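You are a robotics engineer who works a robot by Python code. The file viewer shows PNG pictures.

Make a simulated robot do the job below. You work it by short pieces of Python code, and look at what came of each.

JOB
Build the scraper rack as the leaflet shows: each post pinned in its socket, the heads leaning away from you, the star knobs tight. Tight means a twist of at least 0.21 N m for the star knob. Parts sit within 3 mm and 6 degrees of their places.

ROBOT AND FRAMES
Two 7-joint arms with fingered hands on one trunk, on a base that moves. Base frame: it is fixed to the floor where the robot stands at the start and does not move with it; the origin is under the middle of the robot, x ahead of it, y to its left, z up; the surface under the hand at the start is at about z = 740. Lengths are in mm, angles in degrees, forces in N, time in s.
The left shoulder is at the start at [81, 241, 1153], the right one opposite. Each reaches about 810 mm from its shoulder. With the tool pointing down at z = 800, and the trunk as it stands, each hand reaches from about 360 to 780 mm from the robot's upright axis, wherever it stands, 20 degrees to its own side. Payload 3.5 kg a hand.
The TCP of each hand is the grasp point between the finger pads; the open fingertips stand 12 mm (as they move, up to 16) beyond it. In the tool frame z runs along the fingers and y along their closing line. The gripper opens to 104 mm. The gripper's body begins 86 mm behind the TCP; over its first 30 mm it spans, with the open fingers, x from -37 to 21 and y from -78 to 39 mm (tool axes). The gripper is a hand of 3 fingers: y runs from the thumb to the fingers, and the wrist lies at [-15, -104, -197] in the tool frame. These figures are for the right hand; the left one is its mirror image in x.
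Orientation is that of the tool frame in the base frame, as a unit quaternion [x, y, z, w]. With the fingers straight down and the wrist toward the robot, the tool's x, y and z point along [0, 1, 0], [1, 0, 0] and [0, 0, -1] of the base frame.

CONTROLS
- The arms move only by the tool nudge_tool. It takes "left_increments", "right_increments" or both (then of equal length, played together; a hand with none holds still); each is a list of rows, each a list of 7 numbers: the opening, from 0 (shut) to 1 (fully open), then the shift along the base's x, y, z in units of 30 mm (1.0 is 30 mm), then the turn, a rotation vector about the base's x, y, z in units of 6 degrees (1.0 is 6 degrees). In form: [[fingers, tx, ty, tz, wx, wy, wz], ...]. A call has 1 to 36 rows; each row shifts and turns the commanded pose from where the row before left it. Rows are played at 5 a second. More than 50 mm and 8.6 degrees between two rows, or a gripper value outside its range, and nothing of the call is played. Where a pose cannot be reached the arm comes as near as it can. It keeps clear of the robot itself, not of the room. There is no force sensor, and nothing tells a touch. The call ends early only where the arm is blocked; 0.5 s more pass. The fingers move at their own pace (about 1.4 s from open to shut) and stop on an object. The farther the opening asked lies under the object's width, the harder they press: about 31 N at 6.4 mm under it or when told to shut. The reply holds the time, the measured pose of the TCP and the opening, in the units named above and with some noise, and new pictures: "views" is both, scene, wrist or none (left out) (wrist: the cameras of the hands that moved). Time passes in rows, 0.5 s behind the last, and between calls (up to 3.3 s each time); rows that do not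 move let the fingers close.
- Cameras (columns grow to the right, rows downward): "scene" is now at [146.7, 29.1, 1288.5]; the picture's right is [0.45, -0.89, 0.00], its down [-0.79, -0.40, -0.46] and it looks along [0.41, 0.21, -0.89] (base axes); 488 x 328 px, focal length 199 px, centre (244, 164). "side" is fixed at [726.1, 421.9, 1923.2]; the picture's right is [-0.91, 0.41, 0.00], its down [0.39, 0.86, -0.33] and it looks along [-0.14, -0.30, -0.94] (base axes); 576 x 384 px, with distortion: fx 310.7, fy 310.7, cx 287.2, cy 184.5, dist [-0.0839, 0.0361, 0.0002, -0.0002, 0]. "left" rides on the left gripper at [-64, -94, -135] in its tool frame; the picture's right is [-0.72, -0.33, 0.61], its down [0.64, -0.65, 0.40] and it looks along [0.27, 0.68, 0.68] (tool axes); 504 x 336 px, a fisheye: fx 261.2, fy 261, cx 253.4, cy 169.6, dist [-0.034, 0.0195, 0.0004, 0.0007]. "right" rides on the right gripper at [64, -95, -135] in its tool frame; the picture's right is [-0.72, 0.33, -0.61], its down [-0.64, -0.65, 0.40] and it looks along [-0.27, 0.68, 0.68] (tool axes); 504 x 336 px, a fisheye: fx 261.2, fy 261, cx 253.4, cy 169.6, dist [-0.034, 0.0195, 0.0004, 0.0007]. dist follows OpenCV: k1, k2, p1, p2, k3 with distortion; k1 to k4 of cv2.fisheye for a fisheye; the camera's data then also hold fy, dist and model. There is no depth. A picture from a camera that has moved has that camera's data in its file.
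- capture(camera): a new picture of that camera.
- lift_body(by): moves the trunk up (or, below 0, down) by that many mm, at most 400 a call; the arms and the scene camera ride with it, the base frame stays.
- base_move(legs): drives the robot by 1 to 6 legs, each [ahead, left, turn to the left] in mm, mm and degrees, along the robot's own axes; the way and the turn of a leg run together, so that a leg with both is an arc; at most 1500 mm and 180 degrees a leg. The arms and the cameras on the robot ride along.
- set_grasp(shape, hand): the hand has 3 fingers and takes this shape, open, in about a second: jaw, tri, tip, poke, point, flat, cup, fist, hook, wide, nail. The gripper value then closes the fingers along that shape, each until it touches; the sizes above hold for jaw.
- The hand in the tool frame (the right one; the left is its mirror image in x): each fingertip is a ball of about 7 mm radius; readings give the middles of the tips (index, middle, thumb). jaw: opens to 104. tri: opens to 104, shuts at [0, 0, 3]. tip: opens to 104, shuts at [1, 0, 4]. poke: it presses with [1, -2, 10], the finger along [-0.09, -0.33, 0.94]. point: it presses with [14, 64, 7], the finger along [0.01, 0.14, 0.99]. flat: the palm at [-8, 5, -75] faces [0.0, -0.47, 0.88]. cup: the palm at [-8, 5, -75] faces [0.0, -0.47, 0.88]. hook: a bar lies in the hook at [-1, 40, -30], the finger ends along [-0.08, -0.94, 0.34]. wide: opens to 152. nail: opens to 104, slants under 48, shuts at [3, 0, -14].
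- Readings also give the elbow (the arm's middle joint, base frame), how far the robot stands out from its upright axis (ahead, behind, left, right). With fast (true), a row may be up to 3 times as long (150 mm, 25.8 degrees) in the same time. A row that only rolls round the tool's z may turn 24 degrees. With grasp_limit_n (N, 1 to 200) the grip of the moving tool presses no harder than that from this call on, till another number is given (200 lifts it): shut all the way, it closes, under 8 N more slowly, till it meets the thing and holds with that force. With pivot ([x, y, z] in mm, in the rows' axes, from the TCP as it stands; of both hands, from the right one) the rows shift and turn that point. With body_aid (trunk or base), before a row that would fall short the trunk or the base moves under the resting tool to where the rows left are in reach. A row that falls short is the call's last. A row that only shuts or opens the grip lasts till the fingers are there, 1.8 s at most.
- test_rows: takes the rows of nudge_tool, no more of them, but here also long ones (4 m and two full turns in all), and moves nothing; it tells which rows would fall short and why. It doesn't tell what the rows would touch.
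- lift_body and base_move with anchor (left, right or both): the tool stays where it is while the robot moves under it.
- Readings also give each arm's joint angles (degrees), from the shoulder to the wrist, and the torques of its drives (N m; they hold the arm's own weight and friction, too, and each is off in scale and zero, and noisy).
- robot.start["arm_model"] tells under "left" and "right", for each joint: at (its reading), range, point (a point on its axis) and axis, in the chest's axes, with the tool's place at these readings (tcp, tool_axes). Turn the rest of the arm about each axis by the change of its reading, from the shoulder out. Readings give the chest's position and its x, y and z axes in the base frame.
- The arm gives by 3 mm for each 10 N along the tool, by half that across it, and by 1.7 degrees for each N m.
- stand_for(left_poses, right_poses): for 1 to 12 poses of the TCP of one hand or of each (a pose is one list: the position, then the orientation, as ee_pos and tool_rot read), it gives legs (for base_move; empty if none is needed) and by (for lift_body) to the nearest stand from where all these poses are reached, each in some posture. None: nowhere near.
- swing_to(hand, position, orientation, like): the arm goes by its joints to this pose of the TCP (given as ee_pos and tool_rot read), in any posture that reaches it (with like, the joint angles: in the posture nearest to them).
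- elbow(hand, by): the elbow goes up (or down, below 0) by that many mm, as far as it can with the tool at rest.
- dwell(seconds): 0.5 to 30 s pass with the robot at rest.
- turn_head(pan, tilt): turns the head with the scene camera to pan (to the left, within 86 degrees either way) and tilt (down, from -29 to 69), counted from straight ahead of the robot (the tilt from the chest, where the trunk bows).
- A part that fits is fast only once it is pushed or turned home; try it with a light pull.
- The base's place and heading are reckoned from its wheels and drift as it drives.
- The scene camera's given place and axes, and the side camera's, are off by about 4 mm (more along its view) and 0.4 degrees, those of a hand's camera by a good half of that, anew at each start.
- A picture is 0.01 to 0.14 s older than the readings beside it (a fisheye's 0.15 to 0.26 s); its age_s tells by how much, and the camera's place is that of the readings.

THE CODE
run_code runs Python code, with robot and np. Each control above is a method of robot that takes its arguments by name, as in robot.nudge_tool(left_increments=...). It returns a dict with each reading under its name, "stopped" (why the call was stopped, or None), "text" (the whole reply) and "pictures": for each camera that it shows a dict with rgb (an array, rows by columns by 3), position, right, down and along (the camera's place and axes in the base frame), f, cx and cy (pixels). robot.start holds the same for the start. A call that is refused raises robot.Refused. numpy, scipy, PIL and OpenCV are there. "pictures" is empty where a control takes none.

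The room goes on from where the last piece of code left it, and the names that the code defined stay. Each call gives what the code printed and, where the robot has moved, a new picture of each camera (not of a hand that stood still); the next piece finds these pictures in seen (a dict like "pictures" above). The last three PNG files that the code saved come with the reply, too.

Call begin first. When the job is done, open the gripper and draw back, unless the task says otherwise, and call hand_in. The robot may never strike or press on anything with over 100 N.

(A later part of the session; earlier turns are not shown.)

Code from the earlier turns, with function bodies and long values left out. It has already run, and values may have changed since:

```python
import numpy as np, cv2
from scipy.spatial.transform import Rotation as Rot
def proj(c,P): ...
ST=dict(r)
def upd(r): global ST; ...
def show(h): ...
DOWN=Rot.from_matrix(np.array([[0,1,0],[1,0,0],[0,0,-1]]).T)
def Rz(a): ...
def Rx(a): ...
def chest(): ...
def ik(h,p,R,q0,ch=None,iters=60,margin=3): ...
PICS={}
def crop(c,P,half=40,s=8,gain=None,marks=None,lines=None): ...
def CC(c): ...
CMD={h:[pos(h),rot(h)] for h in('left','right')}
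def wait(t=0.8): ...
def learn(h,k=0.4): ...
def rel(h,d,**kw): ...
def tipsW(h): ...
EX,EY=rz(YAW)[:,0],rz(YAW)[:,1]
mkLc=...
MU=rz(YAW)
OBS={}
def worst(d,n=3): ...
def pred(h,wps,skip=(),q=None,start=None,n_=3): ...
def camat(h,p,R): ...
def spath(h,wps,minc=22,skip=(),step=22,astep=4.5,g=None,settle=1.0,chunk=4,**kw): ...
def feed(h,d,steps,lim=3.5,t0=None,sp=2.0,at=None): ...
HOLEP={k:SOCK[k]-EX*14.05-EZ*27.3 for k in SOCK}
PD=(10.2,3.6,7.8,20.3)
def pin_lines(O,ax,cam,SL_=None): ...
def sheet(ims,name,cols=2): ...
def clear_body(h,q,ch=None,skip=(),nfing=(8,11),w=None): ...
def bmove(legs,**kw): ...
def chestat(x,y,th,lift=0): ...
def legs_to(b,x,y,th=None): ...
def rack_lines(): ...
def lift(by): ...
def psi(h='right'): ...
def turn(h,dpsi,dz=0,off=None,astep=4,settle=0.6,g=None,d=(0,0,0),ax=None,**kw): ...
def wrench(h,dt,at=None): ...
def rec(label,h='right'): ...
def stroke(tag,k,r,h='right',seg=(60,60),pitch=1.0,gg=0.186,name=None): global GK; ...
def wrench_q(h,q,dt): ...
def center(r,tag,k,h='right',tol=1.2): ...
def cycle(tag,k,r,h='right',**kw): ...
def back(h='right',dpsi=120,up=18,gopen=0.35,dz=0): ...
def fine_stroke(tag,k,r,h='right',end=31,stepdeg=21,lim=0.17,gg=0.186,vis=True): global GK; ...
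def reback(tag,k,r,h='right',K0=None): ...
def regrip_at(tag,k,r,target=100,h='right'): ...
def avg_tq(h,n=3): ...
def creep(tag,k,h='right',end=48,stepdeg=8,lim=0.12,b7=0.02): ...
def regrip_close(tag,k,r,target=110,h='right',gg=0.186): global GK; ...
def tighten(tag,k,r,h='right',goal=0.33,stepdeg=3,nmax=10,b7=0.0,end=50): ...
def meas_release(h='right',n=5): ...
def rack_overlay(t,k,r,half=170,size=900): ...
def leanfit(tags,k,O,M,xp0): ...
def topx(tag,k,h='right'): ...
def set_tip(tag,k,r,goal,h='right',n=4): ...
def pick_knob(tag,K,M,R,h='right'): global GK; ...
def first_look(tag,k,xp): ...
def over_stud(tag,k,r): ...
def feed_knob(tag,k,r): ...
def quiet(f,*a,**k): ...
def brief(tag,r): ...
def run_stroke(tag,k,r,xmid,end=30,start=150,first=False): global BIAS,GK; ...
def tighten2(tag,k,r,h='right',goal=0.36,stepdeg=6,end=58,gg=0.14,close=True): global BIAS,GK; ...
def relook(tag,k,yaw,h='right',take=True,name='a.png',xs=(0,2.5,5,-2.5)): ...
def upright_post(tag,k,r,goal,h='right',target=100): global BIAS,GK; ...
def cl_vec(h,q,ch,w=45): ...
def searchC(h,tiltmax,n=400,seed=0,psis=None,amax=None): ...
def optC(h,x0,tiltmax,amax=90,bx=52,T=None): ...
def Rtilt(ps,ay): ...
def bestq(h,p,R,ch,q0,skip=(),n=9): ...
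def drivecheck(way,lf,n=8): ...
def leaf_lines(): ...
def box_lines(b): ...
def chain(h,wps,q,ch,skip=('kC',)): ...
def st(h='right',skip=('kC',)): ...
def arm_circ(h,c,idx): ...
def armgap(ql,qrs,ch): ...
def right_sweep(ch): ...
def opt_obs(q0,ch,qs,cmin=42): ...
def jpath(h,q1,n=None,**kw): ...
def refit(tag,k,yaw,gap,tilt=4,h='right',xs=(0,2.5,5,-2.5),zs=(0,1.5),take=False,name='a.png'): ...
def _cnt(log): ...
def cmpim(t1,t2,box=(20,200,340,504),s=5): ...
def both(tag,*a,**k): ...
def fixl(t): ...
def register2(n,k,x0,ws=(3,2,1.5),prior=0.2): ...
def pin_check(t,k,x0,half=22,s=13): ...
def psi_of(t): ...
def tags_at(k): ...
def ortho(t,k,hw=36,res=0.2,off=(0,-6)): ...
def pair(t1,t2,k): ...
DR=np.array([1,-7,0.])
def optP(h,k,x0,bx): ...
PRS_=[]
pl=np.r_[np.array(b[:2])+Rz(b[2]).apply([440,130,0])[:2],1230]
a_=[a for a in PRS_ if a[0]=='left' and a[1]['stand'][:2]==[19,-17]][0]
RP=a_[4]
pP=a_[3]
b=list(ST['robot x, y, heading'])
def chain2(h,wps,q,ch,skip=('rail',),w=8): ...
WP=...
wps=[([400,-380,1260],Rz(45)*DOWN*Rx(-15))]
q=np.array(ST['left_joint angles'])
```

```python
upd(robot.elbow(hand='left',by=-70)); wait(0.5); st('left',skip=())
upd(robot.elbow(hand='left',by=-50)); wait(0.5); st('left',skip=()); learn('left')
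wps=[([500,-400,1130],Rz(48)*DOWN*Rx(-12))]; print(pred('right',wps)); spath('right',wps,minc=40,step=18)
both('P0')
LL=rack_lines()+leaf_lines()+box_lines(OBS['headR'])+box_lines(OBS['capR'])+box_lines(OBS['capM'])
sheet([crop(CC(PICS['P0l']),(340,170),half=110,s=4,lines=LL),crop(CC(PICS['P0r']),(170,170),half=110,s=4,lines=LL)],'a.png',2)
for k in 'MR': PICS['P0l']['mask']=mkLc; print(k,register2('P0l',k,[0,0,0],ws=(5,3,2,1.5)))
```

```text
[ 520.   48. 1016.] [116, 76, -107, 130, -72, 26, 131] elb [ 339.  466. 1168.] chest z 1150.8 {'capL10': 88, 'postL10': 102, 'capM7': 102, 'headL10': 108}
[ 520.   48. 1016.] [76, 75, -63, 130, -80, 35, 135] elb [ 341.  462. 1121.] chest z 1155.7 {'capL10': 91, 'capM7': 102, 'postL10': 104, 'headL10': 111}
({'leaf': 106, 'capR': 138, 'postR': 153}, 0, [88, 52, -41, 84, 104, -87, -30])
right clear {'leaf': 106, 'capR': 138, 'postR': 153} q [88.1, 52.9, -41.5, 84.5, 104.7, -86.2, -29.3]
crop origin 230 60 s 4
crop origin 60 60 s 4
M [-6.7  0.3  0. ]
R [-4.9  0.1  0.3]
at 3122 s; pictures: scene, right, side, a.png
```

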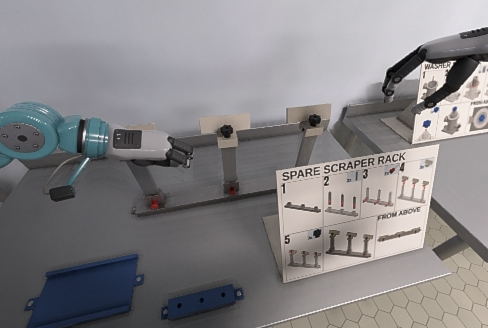

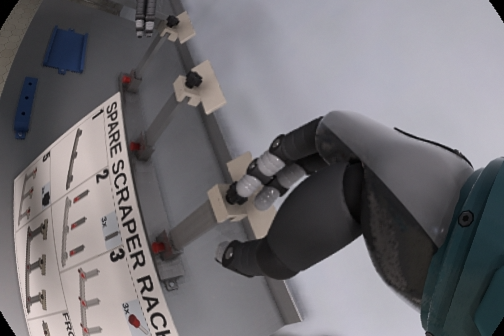

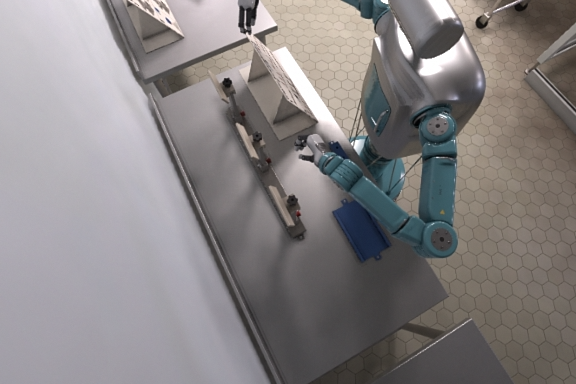

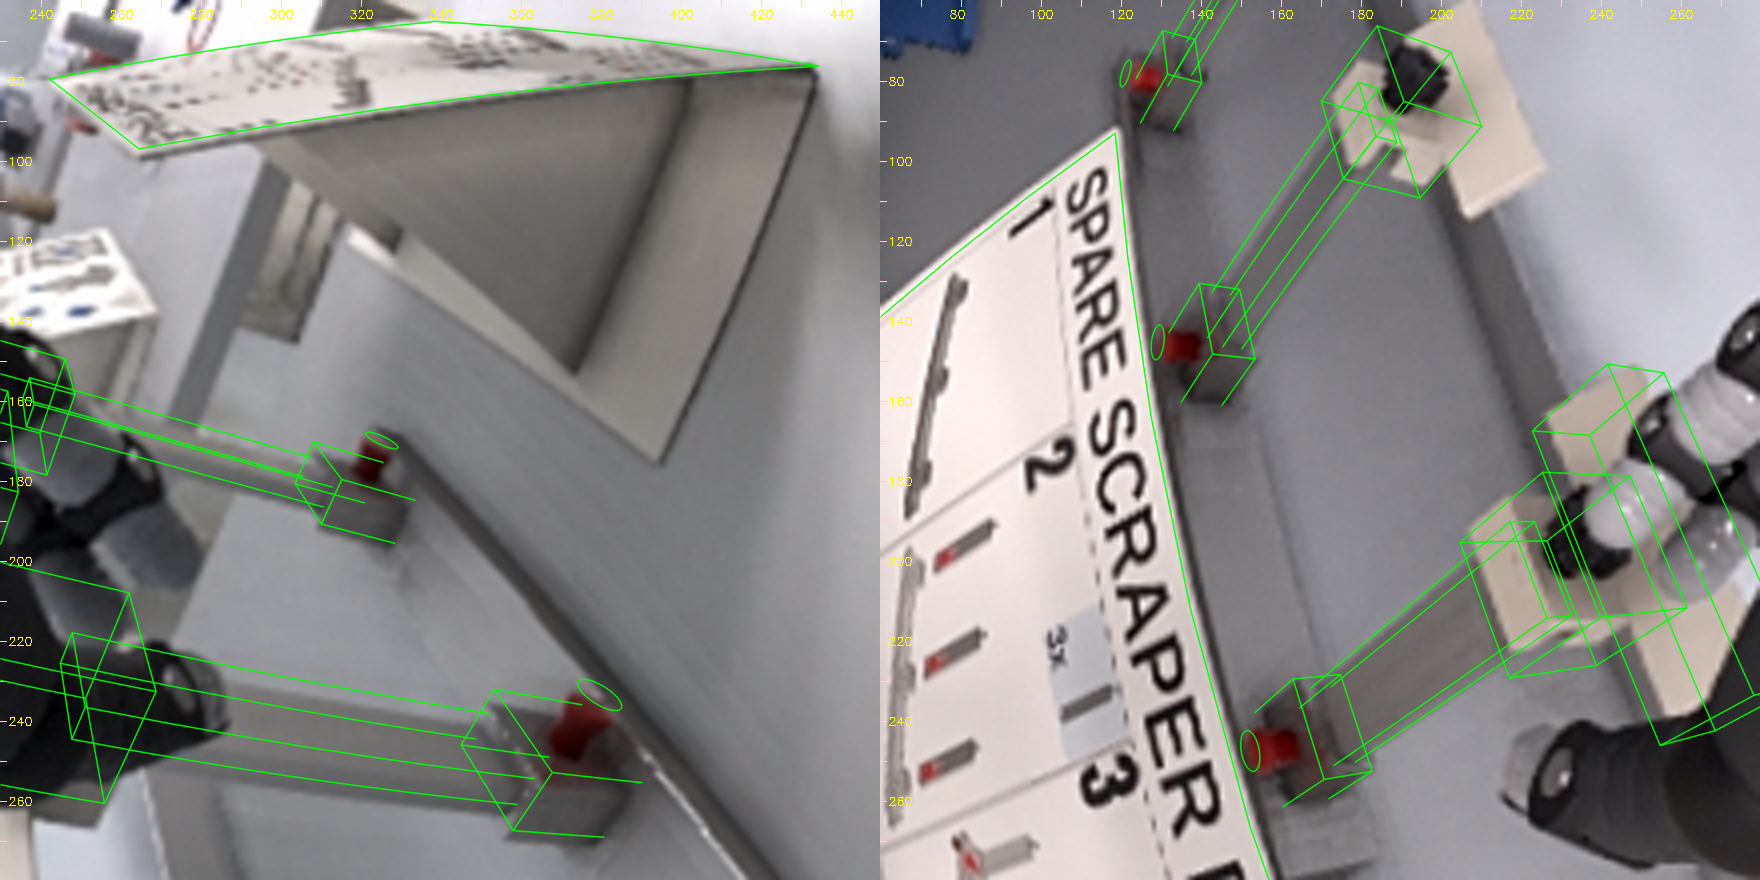

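```python
DRn=np.array([5.,-1,0]); dd=DRn-DR
for k in list(OBS):
    if k[:3] in('hea','cap') or k[:4] in('post','sock','rail') or k in('pinL','pinM','pinR'):
        c_,M_,h_=OBS[k]; OBS[k]=(c_+dd,M_,h_)
DR=DRn; pP=pP+dd; WP=[p+dd for p in WP]
q=np.array(ST['left_joint angles'])
qe=chain2('left',[(CMD['left'][0],RP)]+[(p,RP) for p in [[510,30,900]]+WP[3::-1]+[pP]],q,chest(),skip=('rail','pinR'))
spath('left',[([510,30,900],RP),([530,-20,830],RP)],minc=30,step=12,skip=('table',)); st('left',skip=())
```

```text
[510.  30. 900.] 0 {'capL1': 74, 'capL2': 80, 'postL1': 86, 'capM8': 92} [63, 70, -74, 127, -99, 21, 136]
[525. -58. 815.] 0 {'pinM8': 50, 'table11': 60, 'sockM8': 67, 'capL0': 68} [55, 48, -75, 111, -122, 21, 147]
[ 545. -142.  810.] 0 {'pinM11': 46, 'pinM8': 47, 'pinM10': 51, 'table11': 55} [58, 32, -74, 97, -126, 25, 150]
[ 567. -231.  800.] 0 {'capM0': 40, 'leaf3': 41, 'leaf6': 44, 'table11': 45} [63, 14, -77, 77, -122, 23, 145]
[ 574. -285.  793.] 0 {'sockR8': 32, 'leaf3': 37, 'table11': 38, 'postR8': 39} [66, 3, -80, 60, -112, 19, 137]
[ 585. -300.  785.] 0 {'sockR8': 22, 'postR8': 29, 'table11': 30, 'capM0': 40} [67, -3, -80, 50, -97, 17, 121]
left clear {'pinM': 54, 'capL': 57, 'sockM': 63} q [55.8, 55.0, -73.6, 113.5, -109.1, 19.8, 136.6]
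[529. -21. 829.] [56, 55, -74, 114, -109, 20, 137] elb [ 374.  398. 1025.] chest z 1157.7 {'capL0': 58, 'postL0': 69, 'pinM7': 74, 'postM7': 78}
at 3129 s; pictures: scene, left, side
```

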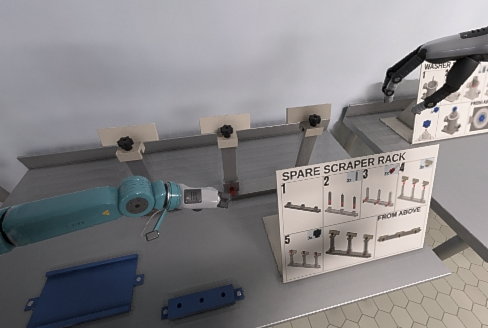

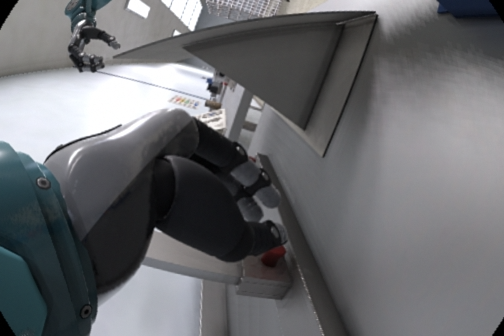

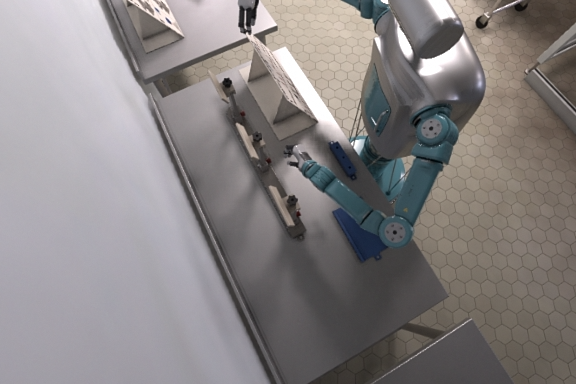

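```python
spath('left',[(WP[3]+[8,0,8],RP),(WP[2]+[5,0,10],RP),(WP[1]+[0,-15,25],RP)],minc=25,step=10,chunk=3,skip=('table','rail')); st('left',skip=('rail',))
both('P1')
ims=pin_check('P1l','R',-DR,half=33,s=12); sheet(ims,'a.png',2)
```

```text
path err [-2.3  2.9 -1.8] [0.1 0.4 0.2]
left clear {'capM': 38, 'leaf': 41, 'pinM': 42} q [62.4, 12.3, -71.4, 79.0, -125.8, 29.1, 147.6]
[ 564. -243.  823.] [62, 12, -71, 79, -126, 29, 148] elb [419. 187. 976.] chest z 1154.7 {'capM0': 38, 'leaf3': 41, 'postM0': 49, 'sockR7': 63}
P1l R dist 263 shift [-7.  0. -0.] pin offset [-4.1  0.4 -2.8 -0.7] 64
at 3138 s; pictures: scene, left, side, a.png
```

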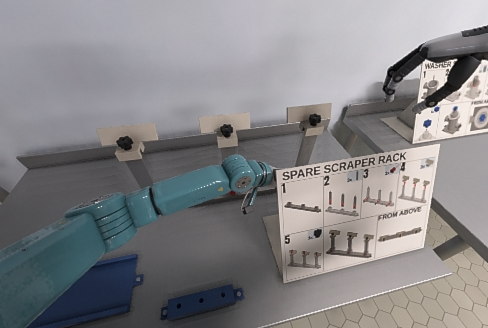

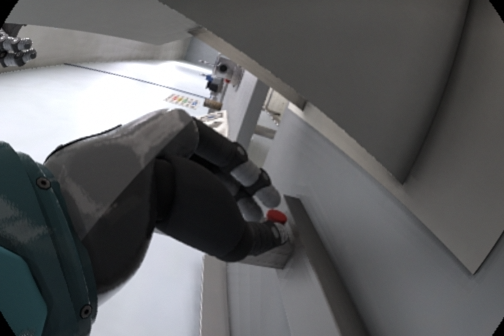

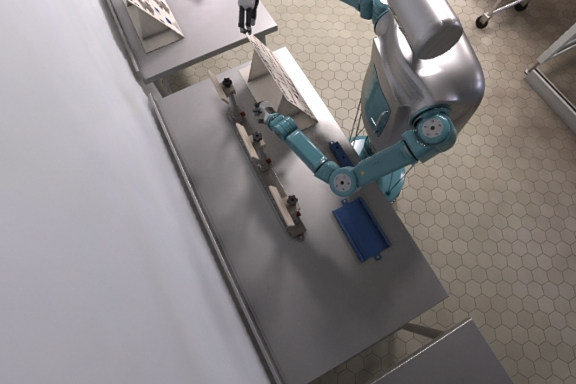

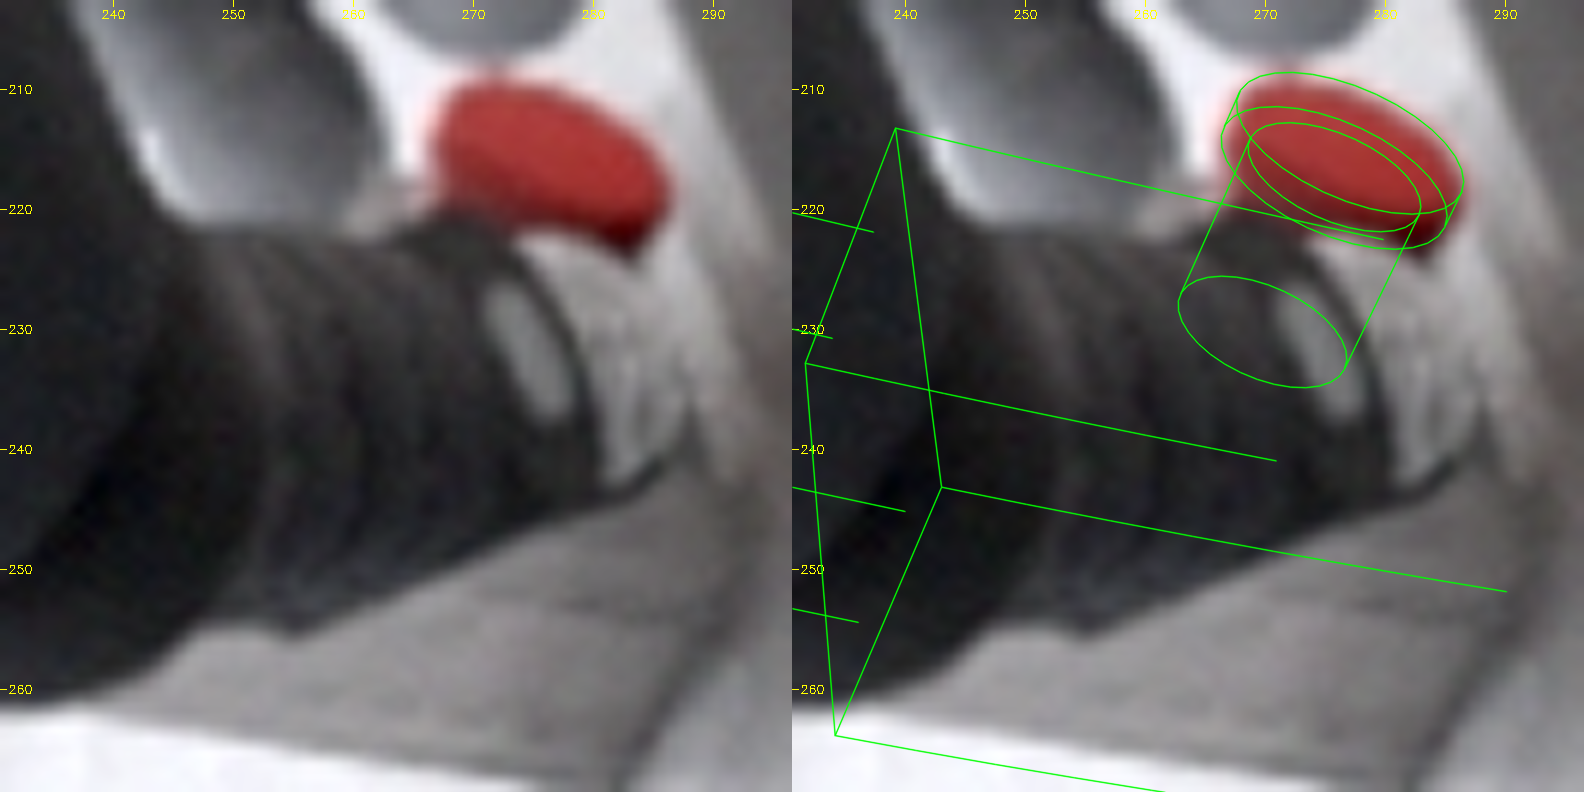

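```python
for d in ([0,-30,45],[0,-45,35],[-5,-45,45],[0,-60,30]):
    p=WP[1]+d; q,e=ik('left',p,RP,ST['left_joint angles']); print(d,worst(clear_body('left',q,skip=('rail',),nfing=()),3),proj(camat('left',p,RP),HOLEP['R']+DR).round())
spath('left',[(WP[1]+[0,-45,35],RP)],minc=25,step=8,chunk=3,skip=('table','rail')); st('left',skip=('rail',))
both('P2')
ims=pin_check('P2l','R',-DR,half=36,s=11); sheet(ims,'a.png',2)
```

```text
[0, -30, 45] {'leaf0': 27, 'capM0': 36, 'postR8': 47} [[290. 244.]]
[0, -45, 35] {'leaf0': 20, 'capM0': 37, 'pinR8': 38} [[284. 253.]]
[-5, -45, 45] {'leaf0': 13, 'capM0': 42, 'pinR8': 49} [[291. 258.]]
[0, -60, 30] {'leaf0': 14, 'pinR8': 34, 'capM0': 41} [[282. 263.]]
Traceback (most recent call last):
  File "code430", line 3, in <module>
    spath('left',[(WP[1]+[0,-45,35],RP)],minc=25,step=8,chunk=3,skip=('table','rail')); st('left',skip=('rail',))
    ~~~~~^^^^^^^^^^^^^^^^^^^^^^^^^^^^^^^^^^^^^^^^^^^^^^^^^^^^^^^^^^^^^^^^^^^^^^^^^^^^^
  File "code63", line 6, in spath
    if min(w[0].values())<minc: raise RuntimeError('pred clearance %s'%(w,))
                                ^^^^^^^^^^^^^^^^^^^^^^^^^^^^^^^^^^^^^^^^^^^^
RuntimeError: pred clearance ({'leaf': 20, 'capM': 37, 'pinR': 38}, 0, [65, 7, -72, 73, -125, 29, 146])
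at 3138 s; pictures: none, as the robot has not moved
```

```python
p0=CMD['left'][0].copy(); out=[]
for dx in (0,8,16):
  for dy in (10,-5,-20):
    for dz in (8,16,24):
      for rv in ([0,0,0],[0,0,-5],[-6,0,0],[-6,0,-5]):
        R=Rot.from_rotvec(rv,degrees=True)*RP; p=p0+[dx,dy,dz]; q,e=ik('left',p,R,ST['left_joint angles']); w=worst(clear_body('left',q,skip=('rail',),nfing=()),2); uv=proj(camat('left',p,R),HOLEP['R']+DR)[0]
        if min(w.values())>=28: out.append((round(uv[0]),round(uv[1]),[dx,dy,dz],rv,w))
out.sort(key=lambda a:-a[0])
for x in out[:8]: print(x)
```

```text
(302, 247, [8, -20, 24], [-6, 0, 0], {'capM0': 28, 'postM0': 39})
(300, 237, [8, -5, 24], [-6, 0, 0], {'capM0': 28, 'postM0': 38})
(299, 253, [0, -20, 24], [-6, 0, 0], {'leaf1': 35, 'capM0': 36})
(297, 243, [0, -5, 24], [-6, 0, 0], {'capM0': 35, 'leaf1': 41})
(297, 242, [8, -20, 24], [0, 0, 0], {'leaf0': 28, 'capM0': 29})
(295, 234, [0, 10, 24], [-6, 0, 0], {'capM0': 35, 'postM1': 45})
(295, 245, [8, -20, 16], [-6, 0, 0], {'capM0': 29, 'postM0': 39})
(293, 236, [8, -5, 16], [-6, 0, 0], {'capM0': 28, 'postM0': 39})
at 3138 s; pictures: none, as the robot has not moved
```

```python
RV=Rot.from_rotvec([-6,0,0],degrees=True)*RP; pV=p0+[0,-20,24]
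spath('left',[(pV,RV)],minc=25,step=6,astep=1.5,chunk=3,skip=('table','rail')); st('left',skip=('rail',))
both('P2')
ims=pin_check('P2l','R',-DR,half=36,s=11); sheet(ims,'a.png',2)
```

```text
left clear {'leaf': 34, 'capM': 37, 'sockR': 47} q [62.7, 11.0, -70.9, 78.2, -124.8, 23.8, 147.4]
[ 566. -265.  848.] [63, 11, -71, 78, -125, 24, 147] elb [420. 181. 977.] chest z 1155.5 {'leaf1': 34, 'capM0': 38, 'postM0': 49, 'postR7': 58}
P2l R dist 256 shift [-6.5  2.8  2.1] pin offset [-1.7  0.2 -0.6 -0.5] 88
at 3141 s; pictures: scene, left, side, a.png
```

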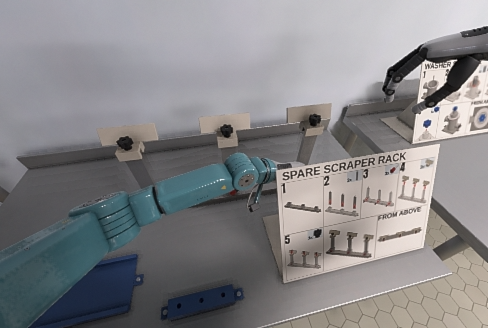

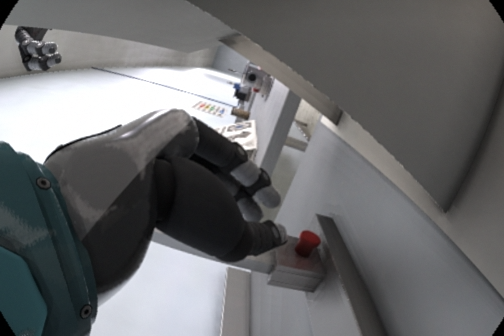

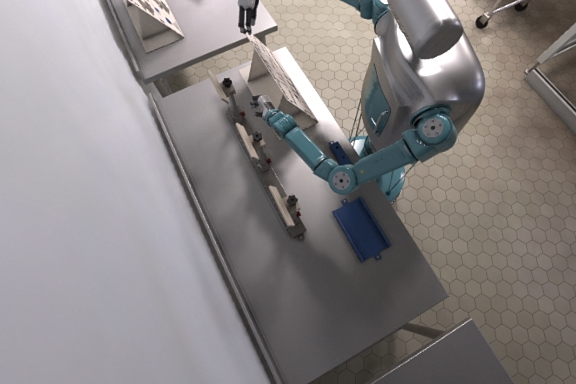

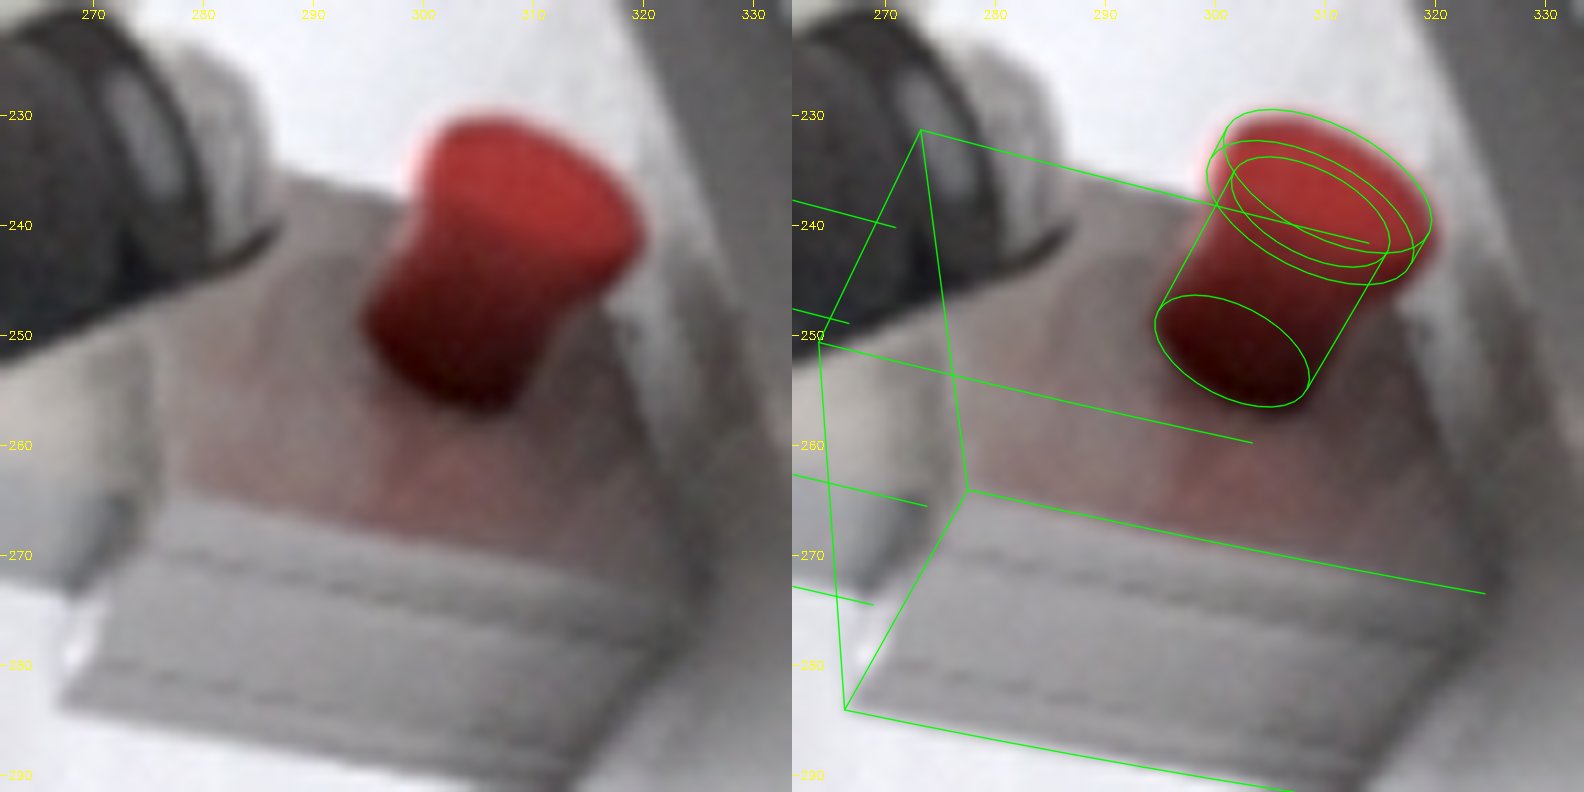

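```python
SHR=np.array([6.5,-2.8,-1.5]); print(ST['left_fingertips'])
tipm=np.array([9.0,12.0,4.0]); 
capR=HOLEP['R']+SHR-EX*(PD[3]+1.5)
ppre=capR-EX*(7+8)-RP.apply(tipm); print(ppre)
wps=[(ppre+MU@[-6,25,25],RV),(ppre+MU@[-4,8,6],RP),(ppre,RP)]
chain2('left',[tuple(CMD['left'])]+wps,np.array(ST['left_joint angles']),chest(),skip=('rail','pinR'))
spath('left',wps,minc=20,step=6,astep=1.5,chunk=3,skip=('table','rail','pinR')); st('left',skip=('rail','pinR'))
both('P3'); print((tipsW('left')-capR)@MU)
c=CC(PICS['P3l']); c2=CC(PICS['P3r'])
sheet([crop(c,capR,half=40,s=10,lines=pin_lines(capR,EX,c['position'])),crop(c2,capR,half=40,s=10,lines=pin_lines(capR,EX,c2['position']))],'a.png',2)
```

```text
[[-8.9, 12.1, 4.1], [8.3, 12.7, 3.4], [0.2, -13.2, 3.2]]
[ 581.4 -300.   782.6]
[ 574. -275.  808.] 0 {'sockR8': 32, 'capM0': 36, 'postR8': 39, 'postM0': 40} [65, 7, -78, 66, -109, 15, 135]
[ 577. -292.  789.] 0 {'sockR8': 30, 'table11': 34, 'postR8': 37, 'capM0': 40} [67, 1, -80, 57, -108, 18, 133]
[ 581. -300.  783.] 0 {'sockR8': 26, 'table11': 28, 'postR8': 33, 'leaf2': 40} [67, -2, -80, 51, -101, 17, 125]
left clear {'sockR': 25, 'table': 28, 'postR': 32} q [67.3, -1.9, -80.4, 51.6, -99.5, 17.3, 124.2]
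[ 581. -300.  784.] [67, -2, -80, 52, -100, 17, 124] elb [414. 113. 995.] chest z 1154.6 {'sockR7': 36, 'leaf2': 41, 'postR7': 43, 'postM0': 43}
[[-31.4   1.1  -7.1]
 [-16.5  -0.5   1.4]
 [-17.6  23.9 -10.5]]
crop origin 208 190 s 10
crop origin 114 209 s 10
at 3148 s; pictures: scene, left, side, a.png
```

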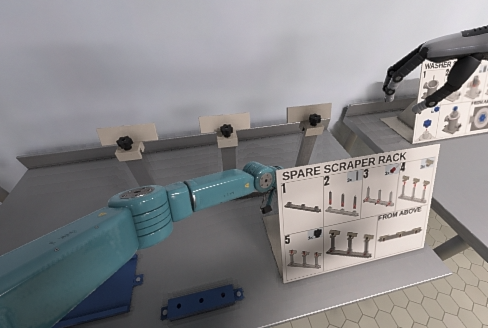

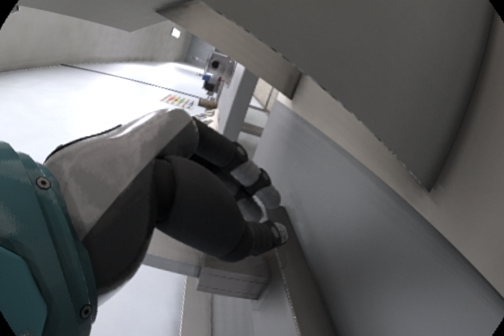

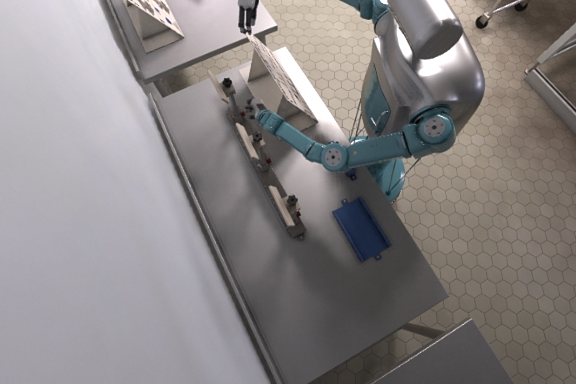

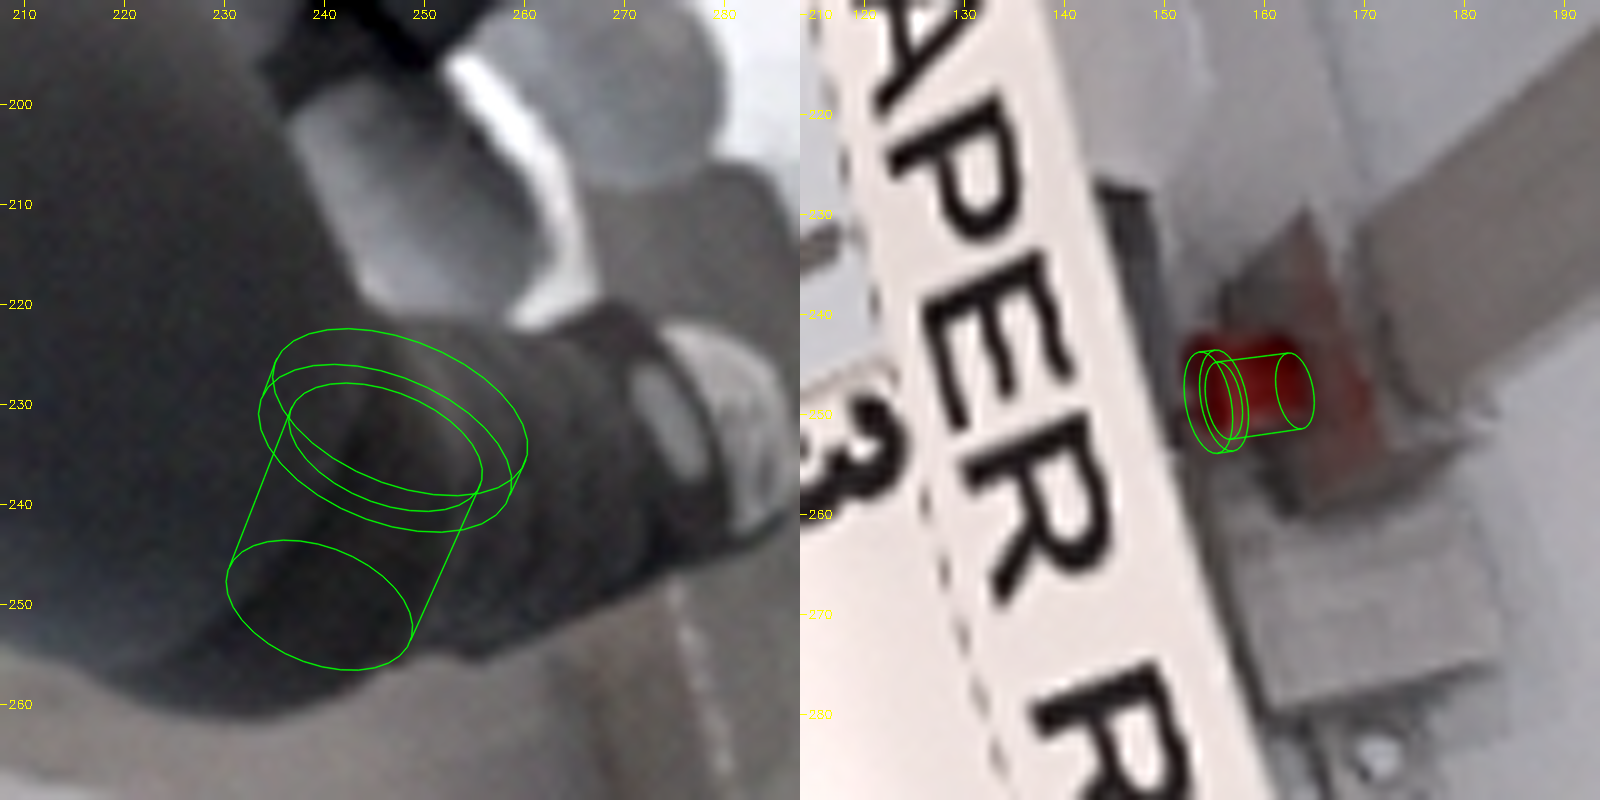

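```python
rel('left',EY*1.5+EX*2,step=1.5,free=False,check=False)
t0=avg_tq('left',2).mean(0)
s=feed('left',EX,[2,2,1.5,1,1,1,1,1,1,1,1,1],t0=t0,lim=7,sp=1.2); print((tipsW('left')-capR)@MU)
both('P4')
def cmpbox(t1,t2,box,s=6): return cmpim(t1,t2,box=box,s=s)
sheet([cmpim('P3r','P4r',box=(150,290,130,270),s=6)],'a.png',1)
```

```text
2 F [-0.3  0.2  0.1] [0.02, -0.03, 0.0] [-0.5 -1.1  0.9]
4 F [ 0.1 -0.8 -0.5] [0.02, -0.02, 0.01] [ 0.6 -0.9 -1.2]
5.5 F [-2.  -1.1 -0.9] [-0.1, -0.37, -0.05] [-0.5 -1.5 -0.9]
6.5 F [-2.6 -0.5 -0.5] [-0.18, -0.46, -0.06] [-0.6 -0.4 -1. ]
7.5 F [-4.4 -0.7 -1.1] [-0.28, -0.77, -0.16] [-1.6 -0.4  0.8]
8.5 F [-4.1 -0.7 -0.4] [-0.22, -0.62, -0.17] [-2.4 -0.4  1.1]
  path err [-3.1  0.2  0.6] [-0.1  0.3 -0.6]
9.5 F [-6.5 -0.  -1.3] [-0.36, -1.18, -0.24] [-3.1  0.2  0.6]
  path err [-4.   0.4  0.6] [-0.1  0.4 -0.6]
10.5 F [-7.8 -0.5 -0.9] [-0.48, -1.31, -0.27] [-4.   0.4  0.6]
load
[[-22.7   3.4  -7. ]
 [ -6.6   2.1   1. ]
 [ -8.9  27.  -11.6]]
at 3158 s; pictures: scene, left, side, a.png
```

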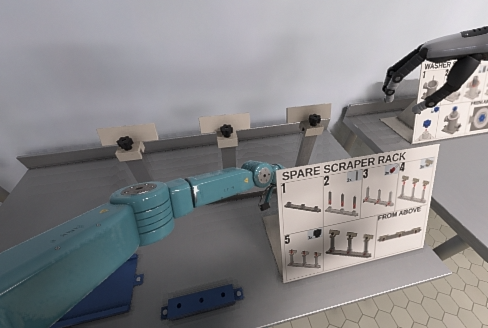

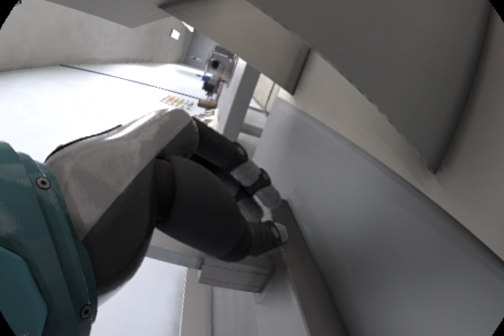

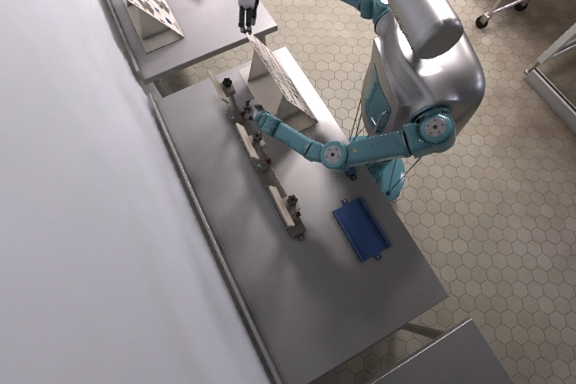

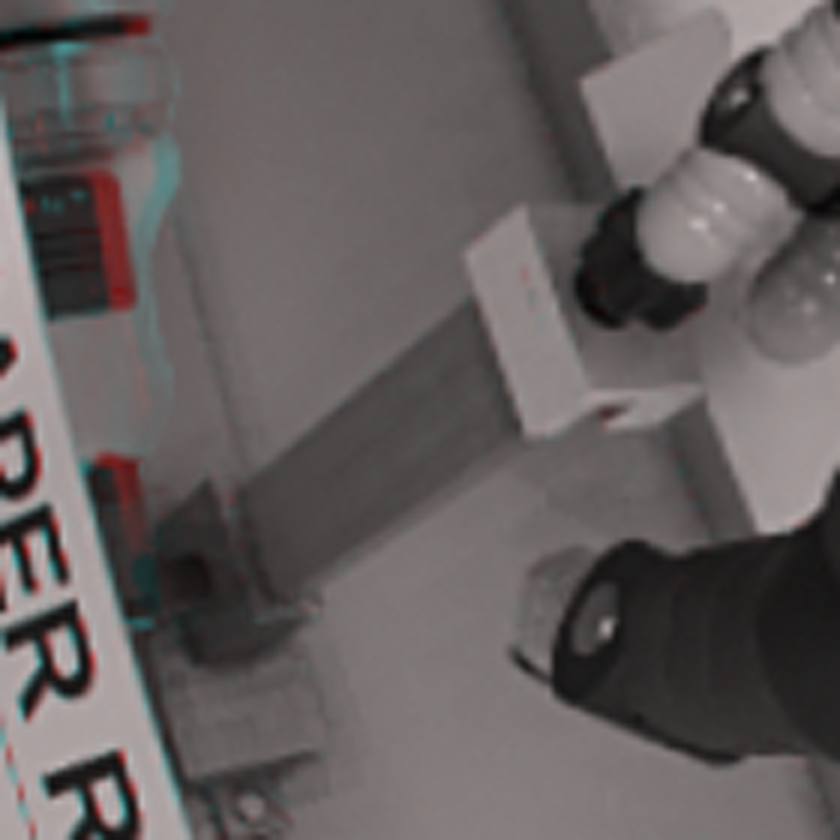

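```python
s=feed('left',EX,[1.2],t0=t0,lim=12,sp=1.2)
rel('left',-EX*14,step=2.5,free=False,check=False); learn('left')
wps=[(ppre+MU@[-4,8,6],RP),(ppre+MU@[-6,25,25],RV),(pV,RV)]
spath('left',wps,minc=20,step=6,astep=1.5,chunk=3,skip=('table','rail','pinR')); st('left',skip=('rail','pinR'))
both('P5')
ims=pin_check('P5l','R',-SHR,half=36,s=8); ims0=pin_check('P2l','R',-SHR,half=36,s=8)
sheet([ims0[0],ims[0],cv2.resize(cmpim('P2r','P5r',box=(160,290,140,270),s=5),ims[0].shape[:2])],'a.png',3)
def pair2(t1,t2,ctr,half=32,s=8):
    u,v=np.round(ctr).astype(int); A,B=[cv2.resize(PICS[t]['rgb'][v-half:v+half,u-half:u+half],None,fx=s,fy=s,interpolation=cv2.INTER_CUBIC) for t in(t1,t2)]
    f=lambda im:im.astype(np.float32); red=lambda im:np.clip((f(im)[...,0]-f(im)[...,1])/(f(im)[...,0]+f(im)[...,1]+20),0,1)
    ga,gb=[cv2.cvtColor(i,cv2.COLOR_RGB2GRAY).astype(np.float32) for i in (A,B)]
    m=(cv2.dilate(((red(A)>0.2)|(red(B)>0.2)).astype(np.uint8),np.ones((41,41),np.uint8))==0)&(cv2.resize(cv2.dilate((mkLc>0).astype(np.uint8),np.ones((7,7),np.uint8))[v-half:v+half,u-half:u+half],None,fx=s,fy=s,interpolation=cv2.INTER_NEAREST)==0)
    W=np.eye(2,3,dtype=np.float32); _,W=cv2.findTransformECC(ga,gb,W,cv2.MOTION_TRANSLATION,(3,300,1e-6),m.astype(np.uint8),15)
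    B2=cv2.warpAffine(B,W,A.shape[:2][::-1],flags=cv2.INTER_LINEAR|cv2.WARP_INVERSE_MAP); cen=[np.array(np.nonzero(red(i)>0.33)).mean(1)[::-1]/s for i in(A,B2)]
    print('align',(W[:,2]/s).round(2),'pin shift px',(cen[1]-cen[0]).round(2))
    return np.dstack([cv2.cvtColor(A,cv2.COLOR_RGB2GRAY)]+[cv2.cvtColor(B2,cv2.COLOR_RGB2GRAY)]*2)
sheet([pair2('P2l','P5l',(302,258))],'b.png',1); c=CC(PICS['P5l']); print(proj(c,np.array([capR,capR+EX]))[1]-proj(c,capR)[0])
```

```text
path err [-5.1 -0.9 -0.5] [-0.2  0.4 -0.8]
1.2 F [-11.   -1.4  -1.1] [-0.77, -1.83, -0.36] [-5.1 -0.9 -0.5]
left clear {'sockR': 31, 'leaf': 35, 'capM': 35} q [67.0, 12.0, -77.1, 77.7, -124.1, 20.1, 152.4]
[ 566. -264.  849.] [67, 12, -77, 78, -124, 20, 152] elb [432. 182. 992.] chest z 1155.6 {'leaf1': 35, 'capM0': 35, 'postM0': 46, 'postR7': 55}
P5l R dist 257 shift [-6.   3.7  1.7] pin offset [-1.   0.2 -0.9 -0.5] 89
P2l R dist 257 shift [-7.   3.3  2.3] pin offset [-1.9  0.2 -0.6 -0.5] 88
align [ 0.1 -0.6] pin shift px [-0.1  0.7]
[-0.4  0.8]
at 3168 s; pictures: scene, left, side, a.png, b.png
```

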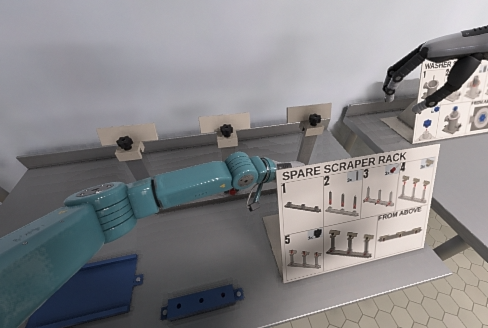

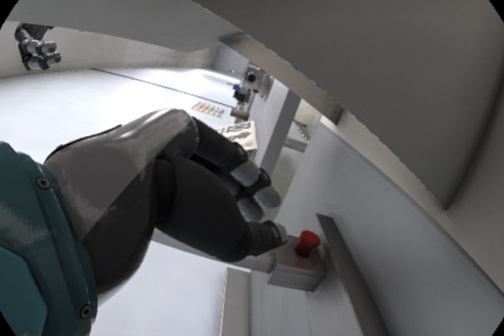

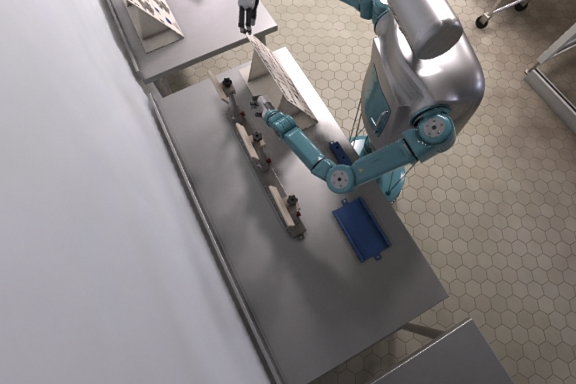

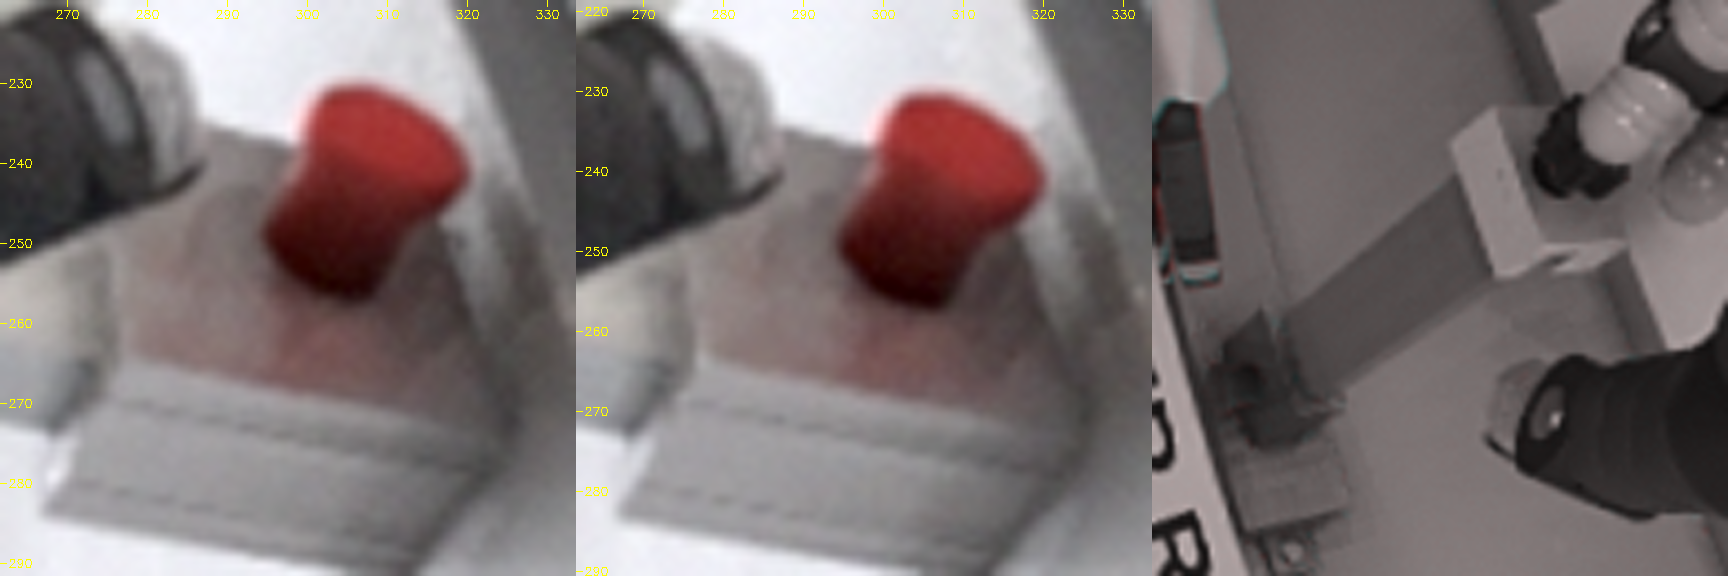

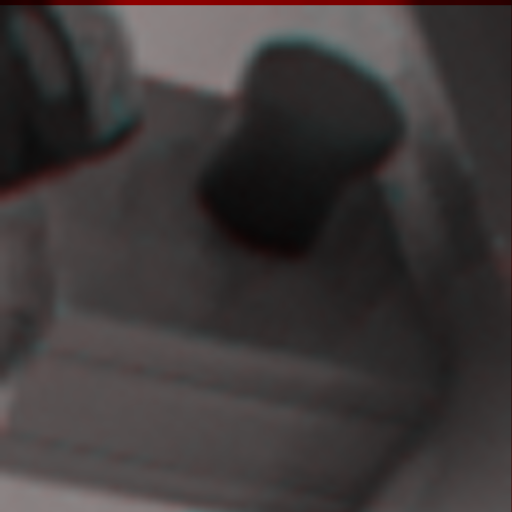

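```python
dM=HOLEP['M']-HOLEP['R']; dL=HOLEP['L']-HOLEP['R']
wps=[(WP[1]+[0,0,25],RP),(WP[2]+[5,0,20],RP),(WP[3]+[8,0,25],RP),(pV+dM,RV)]
chain2('left',[tuple(CMD['left'])]+wps,np.array(ST['left_joint angles']),chest(),skip=('rail',))
spath('left',wps,minc=25,step=10,astep=2,chunk=3,skip=('table','rail')); st('left',skip=('rail',))
both('P6')
ims=pin_check('P6l','M',-SHR,half=36,s=11); sheet(ims,'a.png',2)
```

```text
[ 567. -231.  825.] 0 {'capM0': 34, 'leaf1': 42, 'postM0': 45, 'sockR8': 48} [67, 16, -78, 81, -125, 25, 153]
[ 550. -142.  830.] 0 {'capM0': 36, 'capM1': 45, 'postM1': 47, 'leaf6': 51} [63, 33, -77, 100, -127, 25, 155]
[533. -58. 840.] 0 {'pinM11': 47, 'sockM11': 57, 'sockM8': 59, 'capM1': 60} [62, 50, -78, 113, -122, 21, 152]
[551. -19. 848.] 0 {'capL0': 36, 'postL0': 47, 'postM8': 48, 'sockM8': 51} [67, 58, -86, 110, -75, 9, 109]
left clear {'capM': 34, 'capL': 37, 'leaf': 44} q [62.8, 57.3, -80.1, 110.3, -78.9, 11.8, 111.1]
[550. -17. 849.] [63, 57, -80, 110, -79, 12, 111] elb [ 380.  408. 1043.] chest z 1155.2 {'capL0': 37, 'postL0': 48, 'postM7': 58, 'sockM7': 73}
P6l M dist 259 shift [-9.3  2.3  1.5] pin offset [-1.4  0.2 -0.6 -0.9] 88
at 3180 s; pictures: scene, left, side, a.png
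```

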